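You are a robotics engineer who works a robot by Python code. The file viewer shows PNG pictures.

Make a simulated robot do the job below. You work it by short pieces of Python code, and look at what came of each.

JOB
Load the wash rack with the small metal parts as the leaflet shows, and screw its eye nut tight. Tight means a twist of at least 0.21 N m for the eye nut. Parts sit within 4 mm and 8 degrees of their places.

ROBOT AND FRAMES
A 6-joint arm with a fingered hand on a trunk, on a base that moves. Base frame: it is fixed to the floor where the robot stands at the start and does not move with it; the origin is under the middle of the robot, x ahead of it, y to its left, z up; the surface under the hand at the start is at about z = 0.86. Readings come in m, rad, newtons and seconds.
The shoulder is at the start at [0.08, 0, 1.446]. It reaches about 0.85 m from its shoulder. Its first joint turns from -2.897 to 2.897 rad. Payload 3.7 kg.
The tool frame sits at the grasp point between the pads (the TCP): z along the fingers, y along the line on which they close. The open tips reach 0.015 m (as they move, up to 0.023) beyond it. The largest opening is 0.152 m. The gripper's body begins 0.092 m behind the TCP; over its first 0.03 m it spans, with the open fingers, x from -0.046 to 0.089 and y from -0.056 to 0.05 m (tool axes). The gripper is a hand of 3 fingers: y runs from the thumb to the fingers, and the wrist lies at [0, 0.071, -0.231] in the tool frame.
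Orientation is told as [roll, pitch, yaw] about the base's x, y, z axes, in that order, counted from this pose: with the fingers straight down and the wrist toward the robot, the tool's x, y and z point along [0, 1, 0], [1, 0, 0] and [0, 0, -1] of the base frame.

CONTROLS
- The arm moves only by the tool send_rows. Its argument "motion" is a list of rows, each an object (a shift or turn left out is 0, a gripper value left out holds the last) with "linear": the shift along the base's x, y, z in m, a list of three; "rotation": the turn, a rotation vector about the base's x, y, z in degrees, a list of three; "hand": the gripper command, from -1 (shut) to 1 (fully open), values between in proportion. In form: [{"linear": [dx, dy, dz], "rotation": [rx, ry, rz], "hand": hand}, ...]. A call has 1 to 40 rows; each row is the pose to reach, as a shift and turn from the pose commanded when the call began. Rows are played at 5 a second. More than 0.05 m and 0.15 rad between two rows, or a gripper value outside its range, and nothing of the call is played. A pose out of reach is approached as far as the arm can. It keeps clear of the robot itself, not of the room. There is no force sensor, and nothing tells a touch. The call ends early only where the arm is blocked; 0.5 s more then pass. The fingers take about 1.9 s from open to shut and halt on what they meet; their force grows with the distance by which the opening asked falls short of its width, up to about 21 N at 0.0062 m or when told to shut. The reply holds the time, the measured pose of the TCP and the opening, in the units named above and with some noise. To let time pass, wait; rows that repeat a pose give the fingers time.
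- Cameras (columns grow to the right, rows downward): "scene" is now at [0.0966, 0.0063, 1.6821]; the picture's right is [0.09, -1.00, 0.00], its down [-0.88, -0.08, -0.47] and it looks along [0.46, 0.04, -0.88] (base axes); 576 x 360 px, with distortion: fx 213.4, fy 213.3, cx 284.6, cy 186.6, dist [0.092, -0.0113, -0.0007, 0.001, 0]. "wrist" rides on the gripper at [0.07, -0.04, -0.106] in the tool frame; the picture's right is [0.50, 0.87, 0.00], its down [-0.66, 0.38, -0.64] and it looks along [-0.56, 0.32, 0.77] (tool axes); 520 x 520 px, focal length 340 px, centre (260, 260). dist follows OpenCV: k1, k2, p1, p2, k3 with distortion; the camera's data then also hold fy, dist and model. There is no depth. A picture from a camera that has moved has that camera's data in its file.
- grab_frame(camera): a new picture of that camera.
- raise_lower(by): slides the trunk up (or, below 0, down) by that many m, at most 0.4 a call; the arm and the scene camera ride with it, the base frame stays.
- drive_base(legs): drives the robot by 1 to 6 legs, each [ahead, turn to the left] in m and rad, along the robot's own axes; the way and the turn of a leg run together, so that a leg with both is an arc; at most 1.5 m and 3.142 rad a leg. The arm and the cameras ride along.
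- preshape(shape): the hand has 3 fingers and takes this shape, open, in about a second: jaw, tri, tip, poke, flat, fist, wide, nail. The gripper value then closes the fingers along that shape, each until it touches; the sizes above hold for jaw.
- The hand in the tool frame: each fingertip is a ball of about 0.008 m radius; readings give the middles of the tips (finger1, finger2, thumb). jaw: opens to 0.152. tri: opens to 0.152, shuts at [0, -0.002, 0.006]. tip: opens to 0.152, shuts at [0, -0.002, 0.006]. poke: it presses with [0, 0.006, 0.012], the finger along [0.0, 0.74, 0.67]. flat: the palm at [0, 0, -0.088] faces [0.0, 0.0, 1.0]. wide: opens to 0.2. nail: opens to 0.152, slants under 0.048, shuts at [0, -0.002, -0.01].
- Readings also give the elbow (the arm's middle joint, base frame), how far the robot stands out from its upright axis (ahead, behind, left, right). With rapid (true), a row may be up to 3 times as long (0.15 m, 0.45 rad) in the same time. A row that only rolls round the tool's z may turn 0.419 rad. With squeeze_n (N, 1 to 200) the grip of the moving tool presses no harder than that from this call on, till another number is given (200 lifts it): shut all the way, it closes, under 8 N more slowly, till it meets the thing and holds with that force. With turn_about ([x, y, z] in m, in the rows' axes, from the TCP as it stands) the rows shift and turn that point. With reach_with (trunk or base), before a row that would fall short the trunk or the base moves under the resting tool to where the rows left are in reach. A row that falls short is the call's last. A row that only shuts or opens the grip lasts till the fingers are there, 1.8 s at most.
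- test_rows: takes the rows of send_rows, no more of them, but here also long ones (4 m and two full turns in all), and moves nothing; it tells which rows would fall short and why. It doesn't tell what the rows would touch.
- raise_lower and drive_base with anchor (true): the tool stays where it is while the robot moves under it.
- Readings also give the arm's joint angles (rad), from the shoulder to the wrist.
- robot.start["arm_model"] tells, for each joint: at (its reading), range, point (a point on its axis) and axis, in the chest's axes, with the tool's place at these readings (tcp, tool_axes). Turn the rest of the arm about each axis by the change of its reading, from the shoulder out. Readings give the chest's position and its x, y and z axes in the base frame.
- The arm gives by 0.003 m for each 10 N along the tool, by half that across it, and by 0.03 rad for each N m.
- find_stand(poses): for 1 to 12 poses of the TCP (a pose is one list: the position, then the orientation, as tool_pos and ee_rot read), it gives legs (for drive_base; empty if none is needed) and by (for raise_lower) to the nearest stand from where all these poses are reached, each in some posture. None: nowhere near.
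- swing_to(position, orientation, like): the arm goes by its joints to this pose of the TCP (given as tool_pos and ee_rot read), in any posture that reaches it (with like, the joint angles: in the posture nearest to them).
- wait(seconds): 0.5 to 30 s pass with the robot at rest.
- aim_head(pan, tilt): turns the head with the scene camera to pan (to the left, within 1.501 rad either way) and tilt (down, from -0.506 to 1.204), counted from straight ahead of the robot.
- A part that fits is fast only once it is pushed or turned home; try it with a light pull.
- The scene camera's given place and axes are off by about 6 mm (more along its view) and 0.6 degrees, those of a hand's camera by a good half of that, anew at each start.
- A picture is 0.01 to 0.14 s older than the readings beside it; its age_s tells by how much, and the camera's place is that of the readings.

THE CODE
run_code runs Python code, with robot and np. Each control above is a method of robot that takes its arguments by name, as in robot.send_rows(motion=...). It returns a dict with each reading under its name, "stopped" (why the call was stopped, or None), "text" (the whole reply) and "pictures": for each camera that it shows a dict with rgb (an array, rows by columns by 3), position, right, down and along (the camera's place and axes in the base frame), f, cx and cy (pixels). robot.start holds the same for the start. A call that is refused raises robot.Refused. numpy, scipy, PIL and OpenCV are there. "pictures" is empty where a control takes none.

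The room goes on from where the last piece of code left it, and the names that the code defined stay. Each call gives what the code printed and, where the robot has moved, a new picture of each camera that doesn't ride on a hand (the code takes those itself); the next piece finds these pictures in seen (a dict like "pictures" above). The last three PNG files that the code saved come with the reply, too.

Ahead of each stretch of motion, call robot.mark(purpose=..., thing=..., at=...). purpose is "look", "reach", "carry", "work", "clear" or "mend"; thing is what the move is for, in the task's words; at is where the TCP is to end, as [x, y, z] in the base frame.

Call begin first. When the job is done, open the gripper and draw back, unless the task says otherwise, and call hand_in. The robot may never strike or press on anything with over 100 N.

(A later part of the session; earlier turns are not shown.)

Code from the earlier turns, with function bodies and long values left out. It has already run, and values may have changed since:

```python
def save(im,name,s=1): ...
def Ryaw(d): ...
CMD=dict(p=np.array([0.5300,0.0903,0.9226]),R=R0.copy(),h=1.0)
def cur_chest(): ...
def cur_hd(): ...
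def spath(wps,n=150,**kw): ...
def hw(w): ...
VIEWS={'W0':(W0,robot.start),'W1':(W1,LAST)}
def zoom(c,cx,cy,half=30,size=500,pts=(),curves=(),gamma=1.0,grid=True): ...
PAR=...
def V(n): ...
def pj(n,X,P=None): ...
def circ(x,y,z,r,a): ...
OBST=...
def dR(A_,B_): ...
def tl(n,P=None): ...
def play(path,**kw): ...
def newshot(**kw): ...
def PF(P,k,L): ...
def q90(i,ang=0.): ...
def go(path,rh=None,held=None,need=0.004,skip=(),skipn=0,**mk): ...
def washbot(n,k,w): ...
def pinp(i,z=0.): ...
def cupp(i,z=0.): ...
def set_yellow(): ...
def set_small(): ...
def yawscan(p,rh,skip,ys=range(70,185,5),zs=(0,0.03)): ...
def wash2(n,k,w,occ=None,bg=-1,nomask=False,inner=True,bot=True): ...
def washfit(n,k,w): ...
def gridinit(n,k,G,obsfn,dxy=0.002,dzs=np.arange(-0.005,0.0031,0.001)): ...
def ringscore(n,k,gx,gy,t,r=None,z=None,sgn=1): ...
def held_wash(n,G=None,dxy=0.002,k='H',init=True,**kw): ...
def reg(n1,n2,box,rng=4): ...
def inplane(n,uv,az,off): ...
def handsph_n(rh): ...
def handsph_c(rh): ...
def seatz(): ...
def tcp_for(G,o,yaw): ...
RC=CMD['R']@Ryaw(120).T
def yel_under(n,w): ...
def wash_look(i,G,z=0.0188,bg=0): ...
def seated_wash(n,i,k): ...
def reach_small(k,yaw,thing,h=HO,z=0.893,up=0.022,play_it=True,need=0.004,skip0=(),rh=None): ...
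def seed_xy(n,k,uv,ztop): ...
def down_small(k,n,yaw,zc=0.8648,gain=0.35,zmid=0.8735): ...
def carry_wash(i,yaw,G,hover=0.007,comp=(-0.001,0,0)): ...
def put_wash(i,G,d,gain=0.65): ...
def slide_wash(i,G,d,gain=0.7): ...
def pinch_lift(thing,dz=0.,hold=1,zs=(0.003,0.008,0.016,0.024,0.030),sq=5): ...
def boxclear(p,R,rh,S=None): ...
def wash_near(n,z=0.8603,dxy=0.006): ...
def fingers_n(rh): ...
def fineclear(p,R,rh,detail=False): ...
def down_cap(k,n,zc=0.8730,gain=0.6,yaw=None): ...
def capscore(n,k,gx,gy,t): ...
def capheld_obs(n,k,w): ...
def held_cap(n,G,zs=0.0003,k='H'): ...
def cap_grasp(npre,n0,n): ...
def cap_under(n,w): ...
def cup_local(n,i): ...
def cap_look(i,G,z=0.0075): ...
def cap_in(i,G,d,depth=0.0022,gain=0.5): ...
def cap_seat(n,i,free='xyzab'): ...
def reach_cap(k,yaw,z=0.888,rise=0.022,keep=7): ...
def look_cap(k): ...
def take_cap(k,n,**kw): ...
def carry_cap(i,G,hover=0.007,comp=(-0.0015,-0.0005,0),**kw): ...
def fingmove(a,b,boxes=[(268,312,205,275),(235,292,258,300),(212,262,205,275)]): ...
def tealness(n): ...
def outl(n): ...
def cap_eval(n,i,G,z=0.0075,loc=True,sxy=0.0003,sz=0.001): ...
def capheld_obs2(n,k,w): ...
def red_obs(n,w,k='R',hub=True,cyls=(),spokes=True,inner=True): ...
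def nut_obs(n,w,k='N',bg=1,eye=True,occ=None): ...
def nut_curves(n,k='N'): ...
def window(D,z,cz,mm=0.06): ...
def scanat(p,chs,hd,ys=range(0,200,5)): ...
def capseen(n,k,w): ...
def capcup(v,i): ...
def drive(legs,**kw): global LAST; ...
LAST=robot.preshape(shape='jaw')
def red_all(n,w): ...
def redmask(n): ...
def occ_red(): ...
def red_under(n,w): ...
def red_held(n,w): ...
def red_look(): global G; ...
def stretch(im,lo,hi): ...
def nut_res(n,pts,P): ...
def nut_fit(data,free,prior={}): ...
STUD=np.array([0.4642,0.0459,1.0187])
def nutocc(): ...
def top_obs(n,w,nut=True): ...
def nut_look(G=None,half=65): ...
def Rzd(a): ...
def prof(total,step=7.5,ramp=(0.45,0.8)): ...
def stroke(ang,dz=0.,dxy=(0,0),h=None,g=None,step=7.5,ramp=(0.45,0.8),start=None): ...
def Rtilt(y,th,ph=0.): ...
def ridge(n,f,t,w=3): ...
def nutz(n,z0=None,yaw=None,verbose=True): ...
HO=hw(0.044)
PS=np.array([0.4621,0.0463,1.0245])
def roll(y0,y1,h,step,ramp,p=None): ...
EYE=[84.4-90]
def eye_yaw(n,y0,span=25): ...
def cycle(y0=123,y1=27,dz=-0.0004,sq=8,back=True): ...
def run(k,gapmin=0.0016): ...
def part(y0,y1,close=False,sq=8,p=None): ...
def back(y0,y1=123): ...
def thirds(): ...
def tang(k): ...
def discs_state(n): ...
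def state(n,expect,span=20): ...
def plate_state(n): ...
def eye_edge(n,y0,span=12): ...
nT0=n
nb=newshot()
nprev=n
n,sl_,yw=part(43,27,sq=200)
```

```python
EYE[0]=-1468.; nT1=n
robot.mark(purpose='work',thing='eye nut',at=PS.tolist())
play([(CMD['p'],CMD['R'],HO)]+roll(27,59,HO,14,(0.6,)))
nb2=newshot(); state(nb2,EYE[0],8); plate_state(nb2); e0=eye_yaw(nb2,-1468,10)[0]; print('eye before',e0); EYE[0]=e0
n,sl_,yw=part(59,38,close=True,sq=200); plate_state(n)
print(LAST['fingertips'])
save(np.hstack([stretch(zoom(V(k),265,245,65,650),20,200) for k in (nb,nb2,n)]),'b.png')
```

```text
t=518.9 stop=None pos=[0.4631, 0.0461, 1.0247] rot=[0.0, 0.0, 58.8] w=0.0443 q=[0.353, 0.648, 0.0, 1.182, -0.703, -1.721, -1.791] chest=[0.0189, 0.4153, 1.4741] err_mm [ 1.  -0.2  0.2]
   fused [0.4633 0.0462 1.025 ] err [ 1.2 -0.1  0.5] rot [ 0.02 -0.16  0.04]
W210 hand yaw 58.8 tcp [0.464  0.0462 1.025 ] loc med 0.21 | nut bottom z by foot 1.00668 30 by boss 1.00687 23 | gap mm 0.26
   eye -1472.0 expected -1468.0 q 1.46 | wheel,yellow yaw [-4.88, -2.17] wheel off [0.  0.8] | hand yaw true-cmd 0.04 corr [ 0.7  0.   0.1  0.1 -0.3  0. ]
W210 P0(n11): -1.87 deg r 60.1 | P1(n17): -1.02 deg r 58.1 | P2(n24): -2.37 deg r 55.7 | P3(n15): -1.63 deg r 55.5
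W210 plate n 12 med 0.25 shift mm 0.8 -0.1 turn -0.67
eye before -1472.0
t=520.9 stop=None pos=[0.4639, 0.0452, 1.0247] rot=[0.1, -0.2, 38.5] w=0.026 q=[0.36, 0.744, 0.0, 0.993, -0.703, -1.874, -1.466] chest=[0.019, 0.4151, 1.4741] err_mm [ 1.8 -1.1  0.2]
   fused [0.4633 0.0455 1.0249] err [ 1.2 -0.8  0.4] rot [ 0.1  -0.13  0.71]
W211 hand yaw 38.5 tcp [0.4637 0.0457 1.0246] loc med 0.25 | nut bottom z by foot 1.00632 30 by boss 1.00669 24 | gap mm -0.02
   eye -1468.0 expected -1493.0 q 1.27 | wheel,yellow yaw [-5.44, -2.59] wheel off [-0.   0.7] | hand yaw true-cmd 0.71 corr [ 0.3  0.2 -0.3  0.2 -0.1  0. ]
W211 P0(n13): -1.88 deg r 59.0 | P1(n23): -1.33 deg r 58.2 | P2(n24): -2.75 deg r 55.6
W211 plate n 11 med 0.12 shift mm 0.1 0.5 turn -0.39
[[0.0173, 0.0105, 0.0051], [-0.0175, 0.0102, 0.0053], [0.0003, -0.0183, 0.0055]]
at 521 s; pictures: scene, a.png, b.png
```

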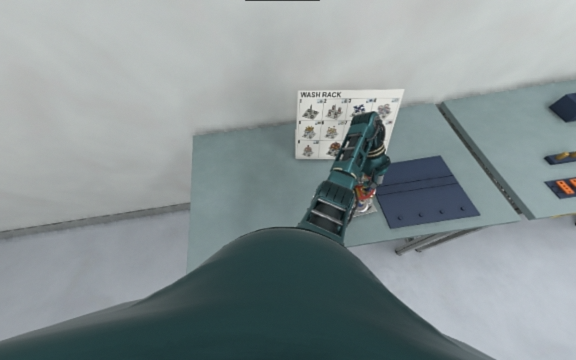

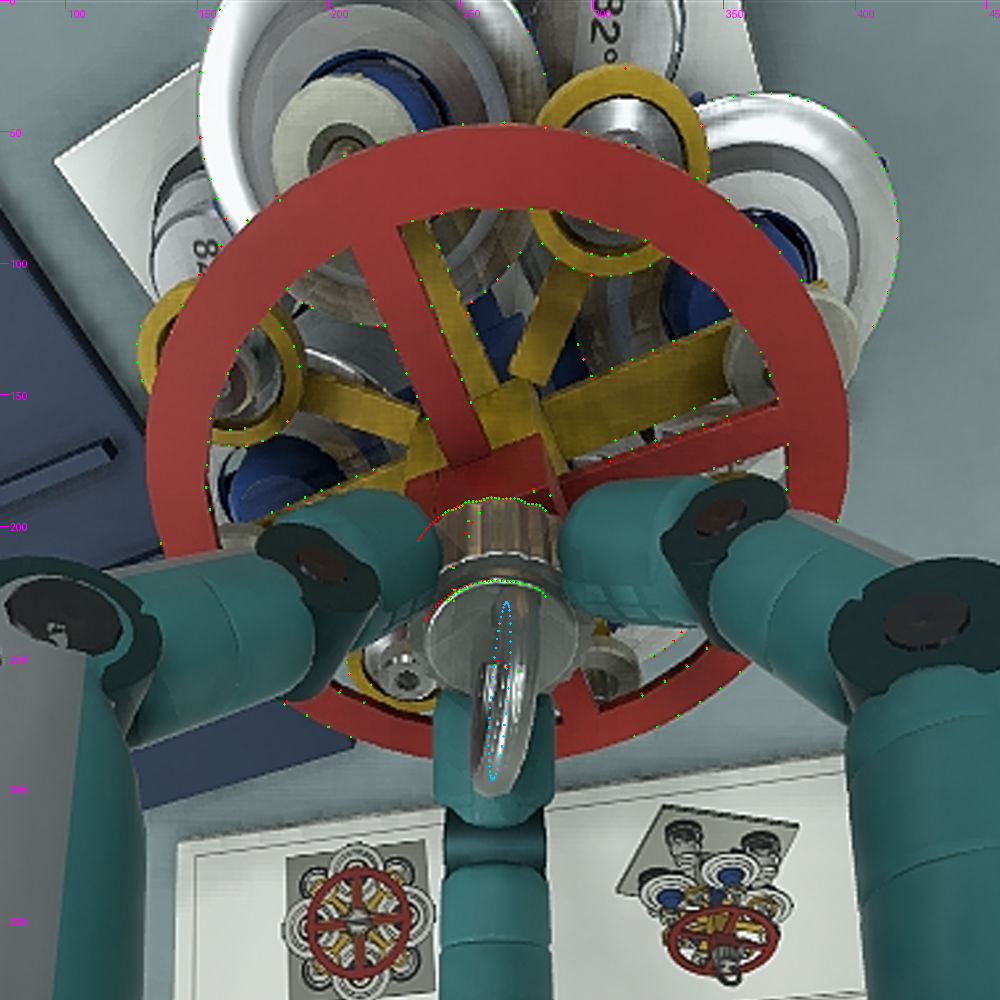

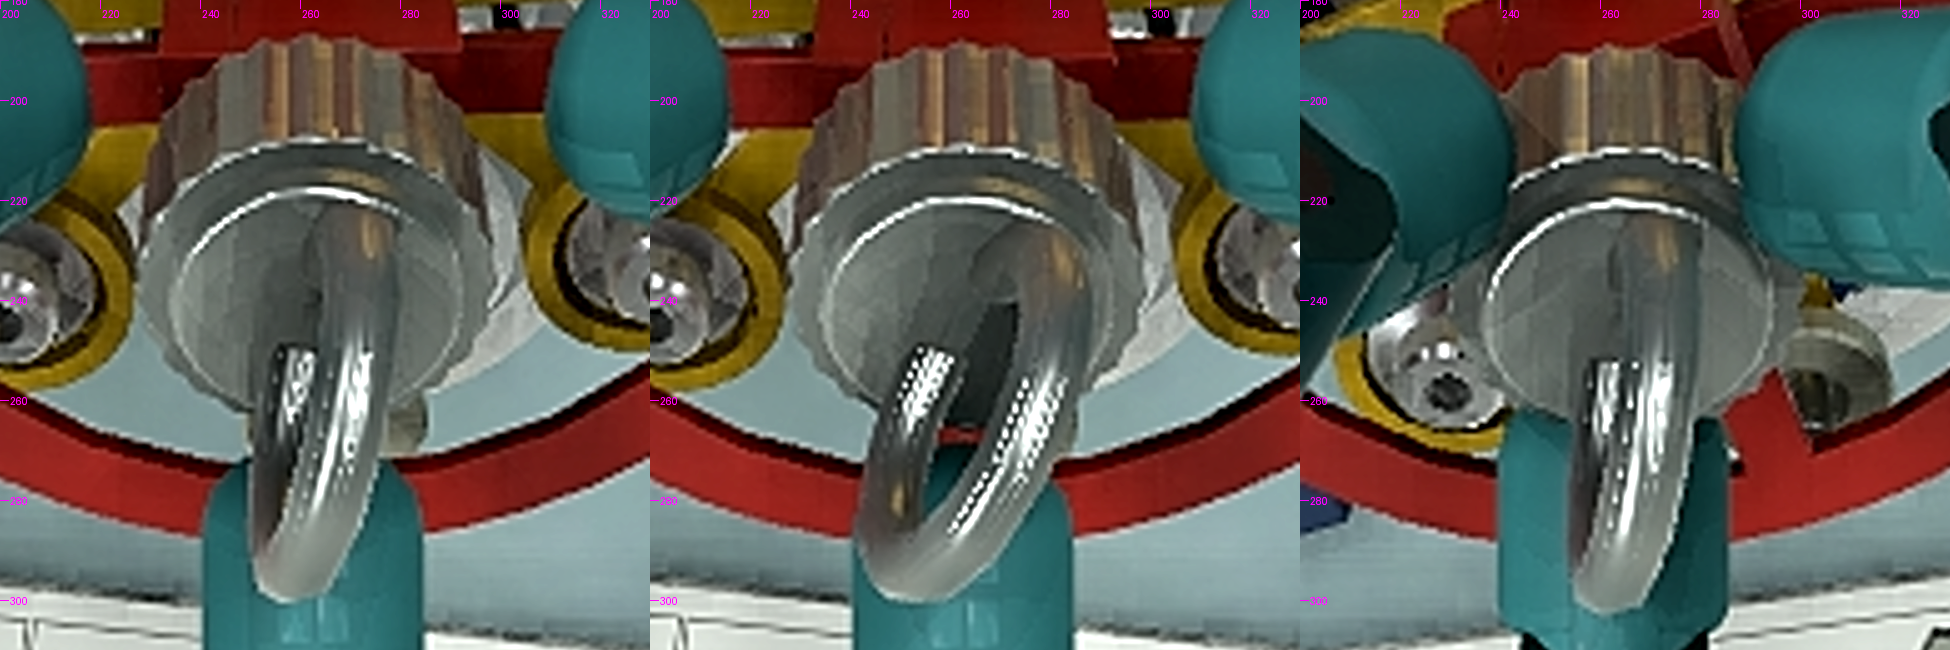

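```python
OBST['nutx']=[(STUD[0],STUD[1],0.015,1.006,1.026),(STUD[0],STUD[1],0.0155,1.026,1.0525)]
for p in ([0.464,0.046,1.06],[0.464,0.046,1.085],[0.464,0.046,1.11],[0.45,0.12,1.11],[0.45,0.2,1.11],[0.44,0.26,1.10]):
    print(p,scanat(p,cur_chest(),cur_hd(),range(20,180,10)))
```

```text
[0.464, 0.046, 1.06] 40:0.05 50:0.13 60:0.21 70:0.29 80:0.37 90:0.44 100:0.49 110:0.33 120:0.15
[0.464, 0.046, 1.085] 50:0.07 60:0.15 70:0.23 80:0.30 90:0.37 100:0.43 110:0.30 120:0.14
[0.464, 0.046, 1.11] 60:0.10 70:0.17 80:0.24 90:0.31 100:0.36 110:0.28 120:0.12
[0.45, 0.12, 1.11] 80:0.08 90:0.15 100:0.21 110:0.26 120:0.18 130:0.04
[0.45, 0.2, 1.11] 100:0.08 110:0.14 120:0.18 130:0.15
[0.44, 0.26, 1.1] 110:0.07 120:0.13 130:0.18 140:0.12
at 521 s; pictures: none, as the robot has not moved
```

```python
robot.mark(purpose='clear',thing='eye nut',at=[0.462,0.046,1.10])
wp=[(PS+[0,0,0.012],RC@Ryaw(48),hw(0.058)),(PS+[0,0,0.040],RC@Ryaw(72),hw(0.085)),(PS+[0,0,0.078],RC@Ryaw(97),hw(0.11))]
svh=CMD['h']; CMD['h']=hw(0.05); path=[(CMD['p'],CMD['R'],hw(0.05))]+spath(wp,v=0.02); CMD['h']=svh
ok=go(path,need=0.004,skipn=1,purpose='clear',thing='eye nut',at=wp[-1][0].tolist())
if ok: n=newshot(fn='a.png'); nF=n
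```

```text
rows 12 min margin 0.13 max dq 0.11
clear [6, 7, 9, 12, 15, 18, 22, 28, 33, 41, 50, 53] lag min 7.4
t=524.7 stop=None pos=[0.4644, 0.0463, 1.1036] rot=[-0.2, 0.0, 97.1] w=0.1053 q=[0.391, 0.597, 0.0, 1.593, -0.476, -1.648, -2.52] chest=[0.0191, 0.4152, 1.4741] err_mm [2.3 0.  1.1]
   fused [0.4644 0.0464 1.1037] err [2.3 0.1 1.2] rot [ 0.01 -0.14  0.31]
at 525 s; pictures: scene, a.png
```

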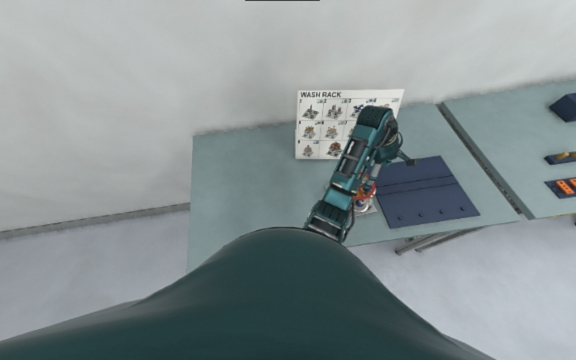

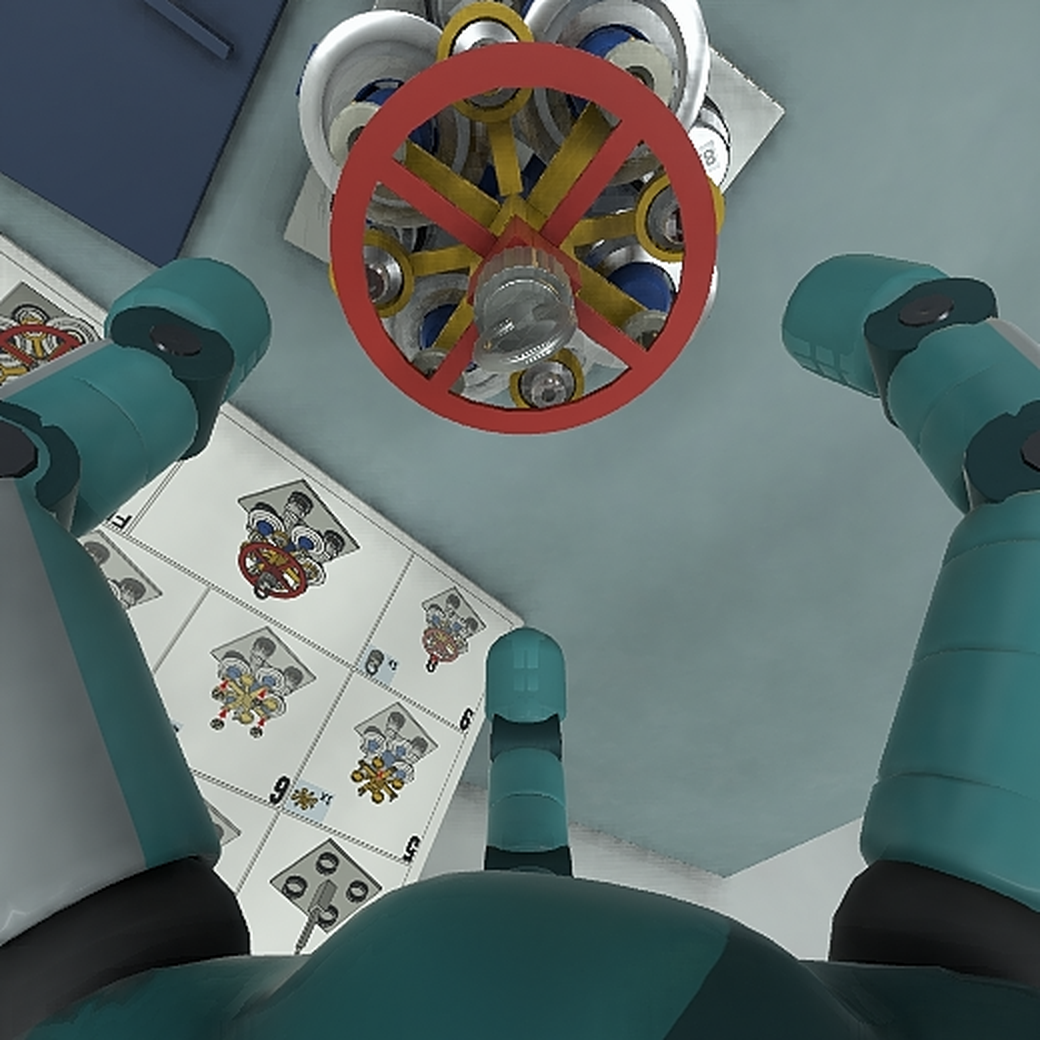

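```python
ye,yw=state(n,-1471,6); plate_state(n)
t_=np.linspace(0,6.28,40); cv=[]
for i in range(4):
    c=PF(PAR,'Y',np.array([[PAR['Ypr'],0,0]])@q90(i).T)[0]; cv.append(pj(n,circ(c[0],c[1],PAR['Yz']+0.0125,0.012,t_)))
cc=[]
for i in range(4):
    c=PF(PAR,'Y',np.array([[PAR['Ycr'],0,0]])@q90(i,np.pi/4).T)[0]; cc.append(pj(n,circ(c[0],c[1],0.972,0.0065,t_)))
save(zoom(V(n),260,115,120,1300,curves=[np.vstack(cv),np.vstack(cc)],gamma=0.8),'a.png')
print('washer shift from the base-frame place, mm:',round(abs(np.radians(yw[1]))*60,1))
```

```text
W212 hand yaw 97.1 tcp [0.4648 0.0468 1.1039] loc med 0.17 | nut bottom z by foot 1.00784 30 by boss 1.00859 23 | gap mm 1.7
   eye -1471.0 expected -1471 q 1.11 | wheel,yellow yaw [-4.86, -2.27] wheel off [0.1 1. ] | hand yaw true-cmd 0.31 corr [ 0.4  0.4  0.2  0.5 -0.5  0. ]
W212 P1(n15): -1.94 deg r 56.9 | P2(n21): -2.41 deg r 55.5 | P3(n35): -1.78 deg r 55.1
W212 plate n 16 med 0.21 shift mm 0.0 0.4 turn 0.02
washer shift from the base-frame place, mm: 2.4
at 525 s; pictures: a.png
```

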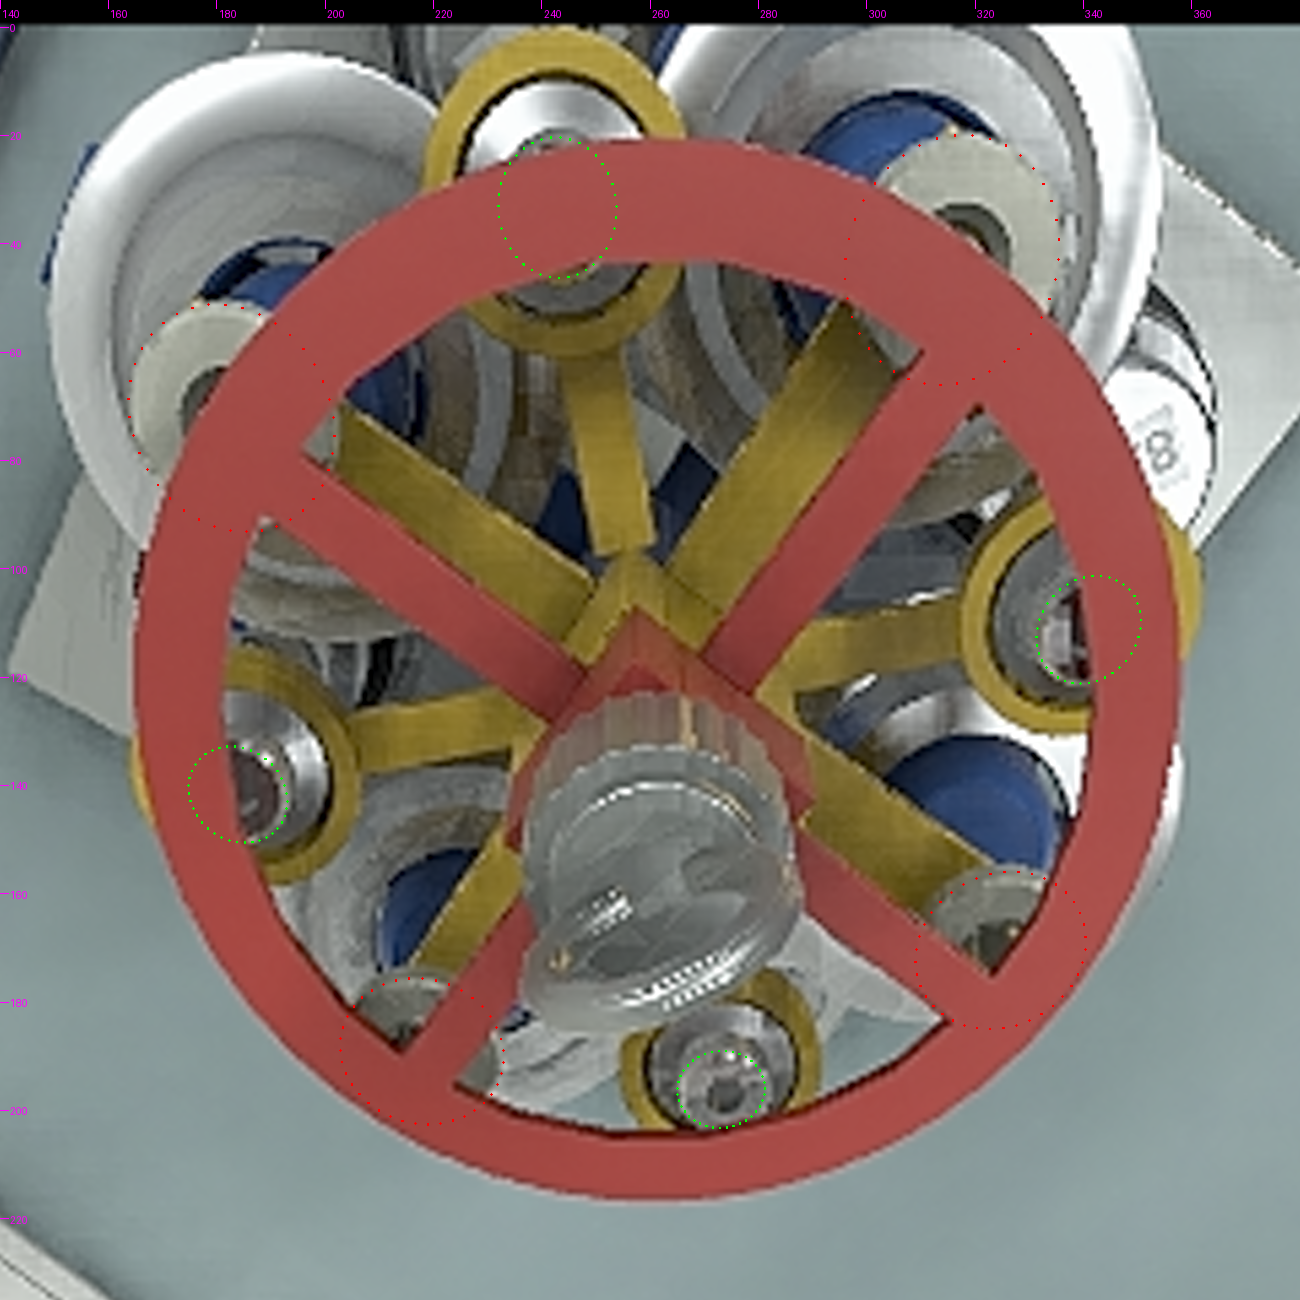

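```python
wp=[(np.array([0.458,0.12,1.106]),RC@Ryaw(110),0.6),(np.array([0.455,0.24,1.10]),RC@Ryaw(126),0.7)]
ok=go(spath(wp,v=0.03),need=0.01,purpose='clear',thing='wash rack',at=wp[-1][0].tolist())
s=robot.grab_frame(camera='scene')['pictures']['scene']
save(zoom(s,350,170,75,1050),'a.png'); print(LAST['stopped'])
```

```text
rows 9 min margin 0.2 max dq 0.1
clear [50, 42, 39, 40, 52, 73, 265, 266, 267] lag min 38.6
t=526.9 stop=None pos=[0.4572, 0.2387, 1.0996] rot=[0.0, 0.0, 125.7] w=0.1282 q=[0.035, 0.304, 0.0, 2.112, -0.41, -1.806, -2.717] chest=[0.019, 0.4155, 1.4741] err_mm [ 2.2 -1.3 -0.4]
   fused [0.4578 0.2381 1.1   ] err [ 2.8 -1.9  0. ] rot [ 0.05 -0.03 -0.06]
None
at 527 s; pictures: scene, a.png
```

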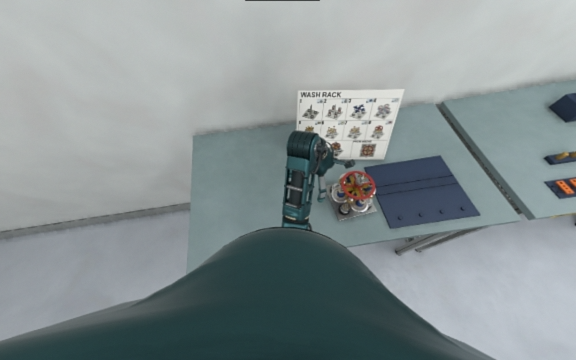

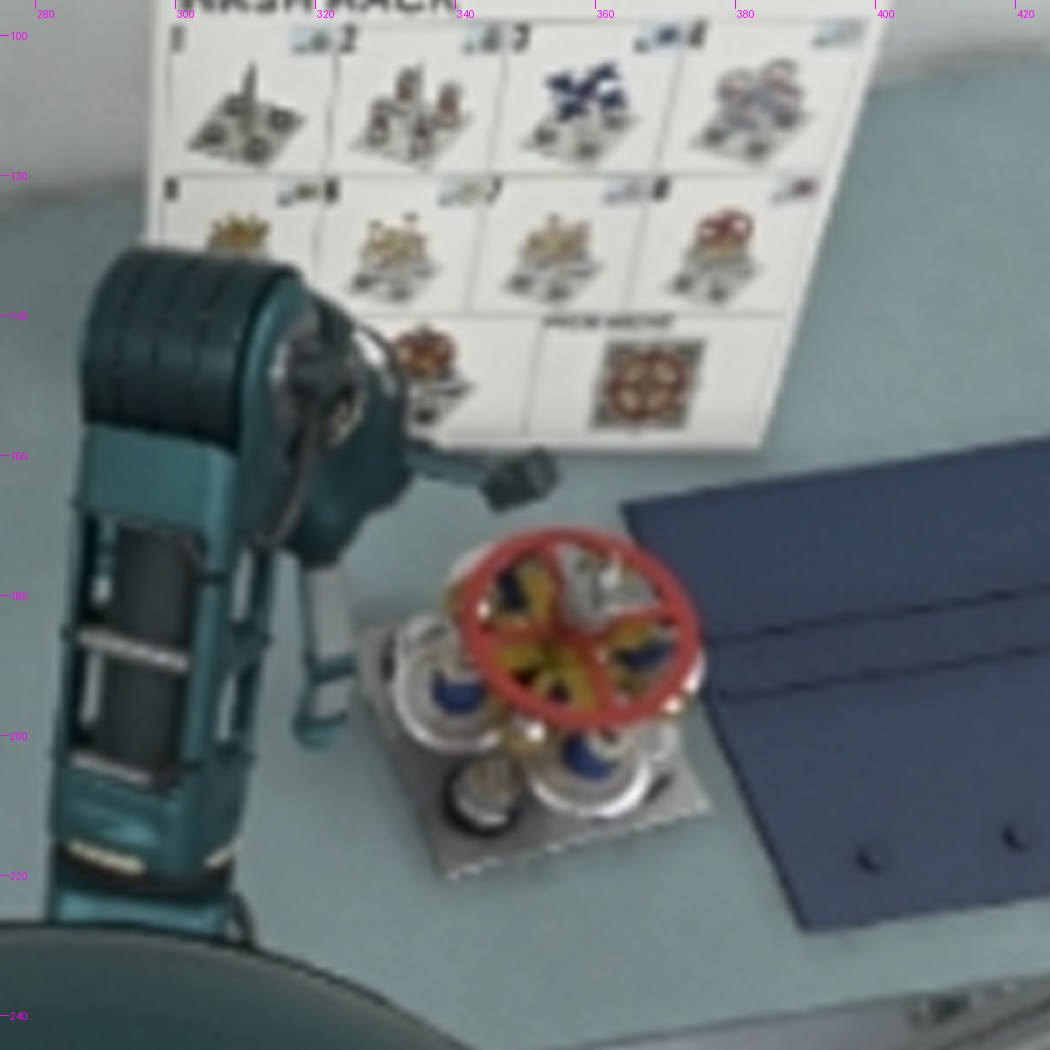

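Request:
hand_in()

```text
Handed in.
```

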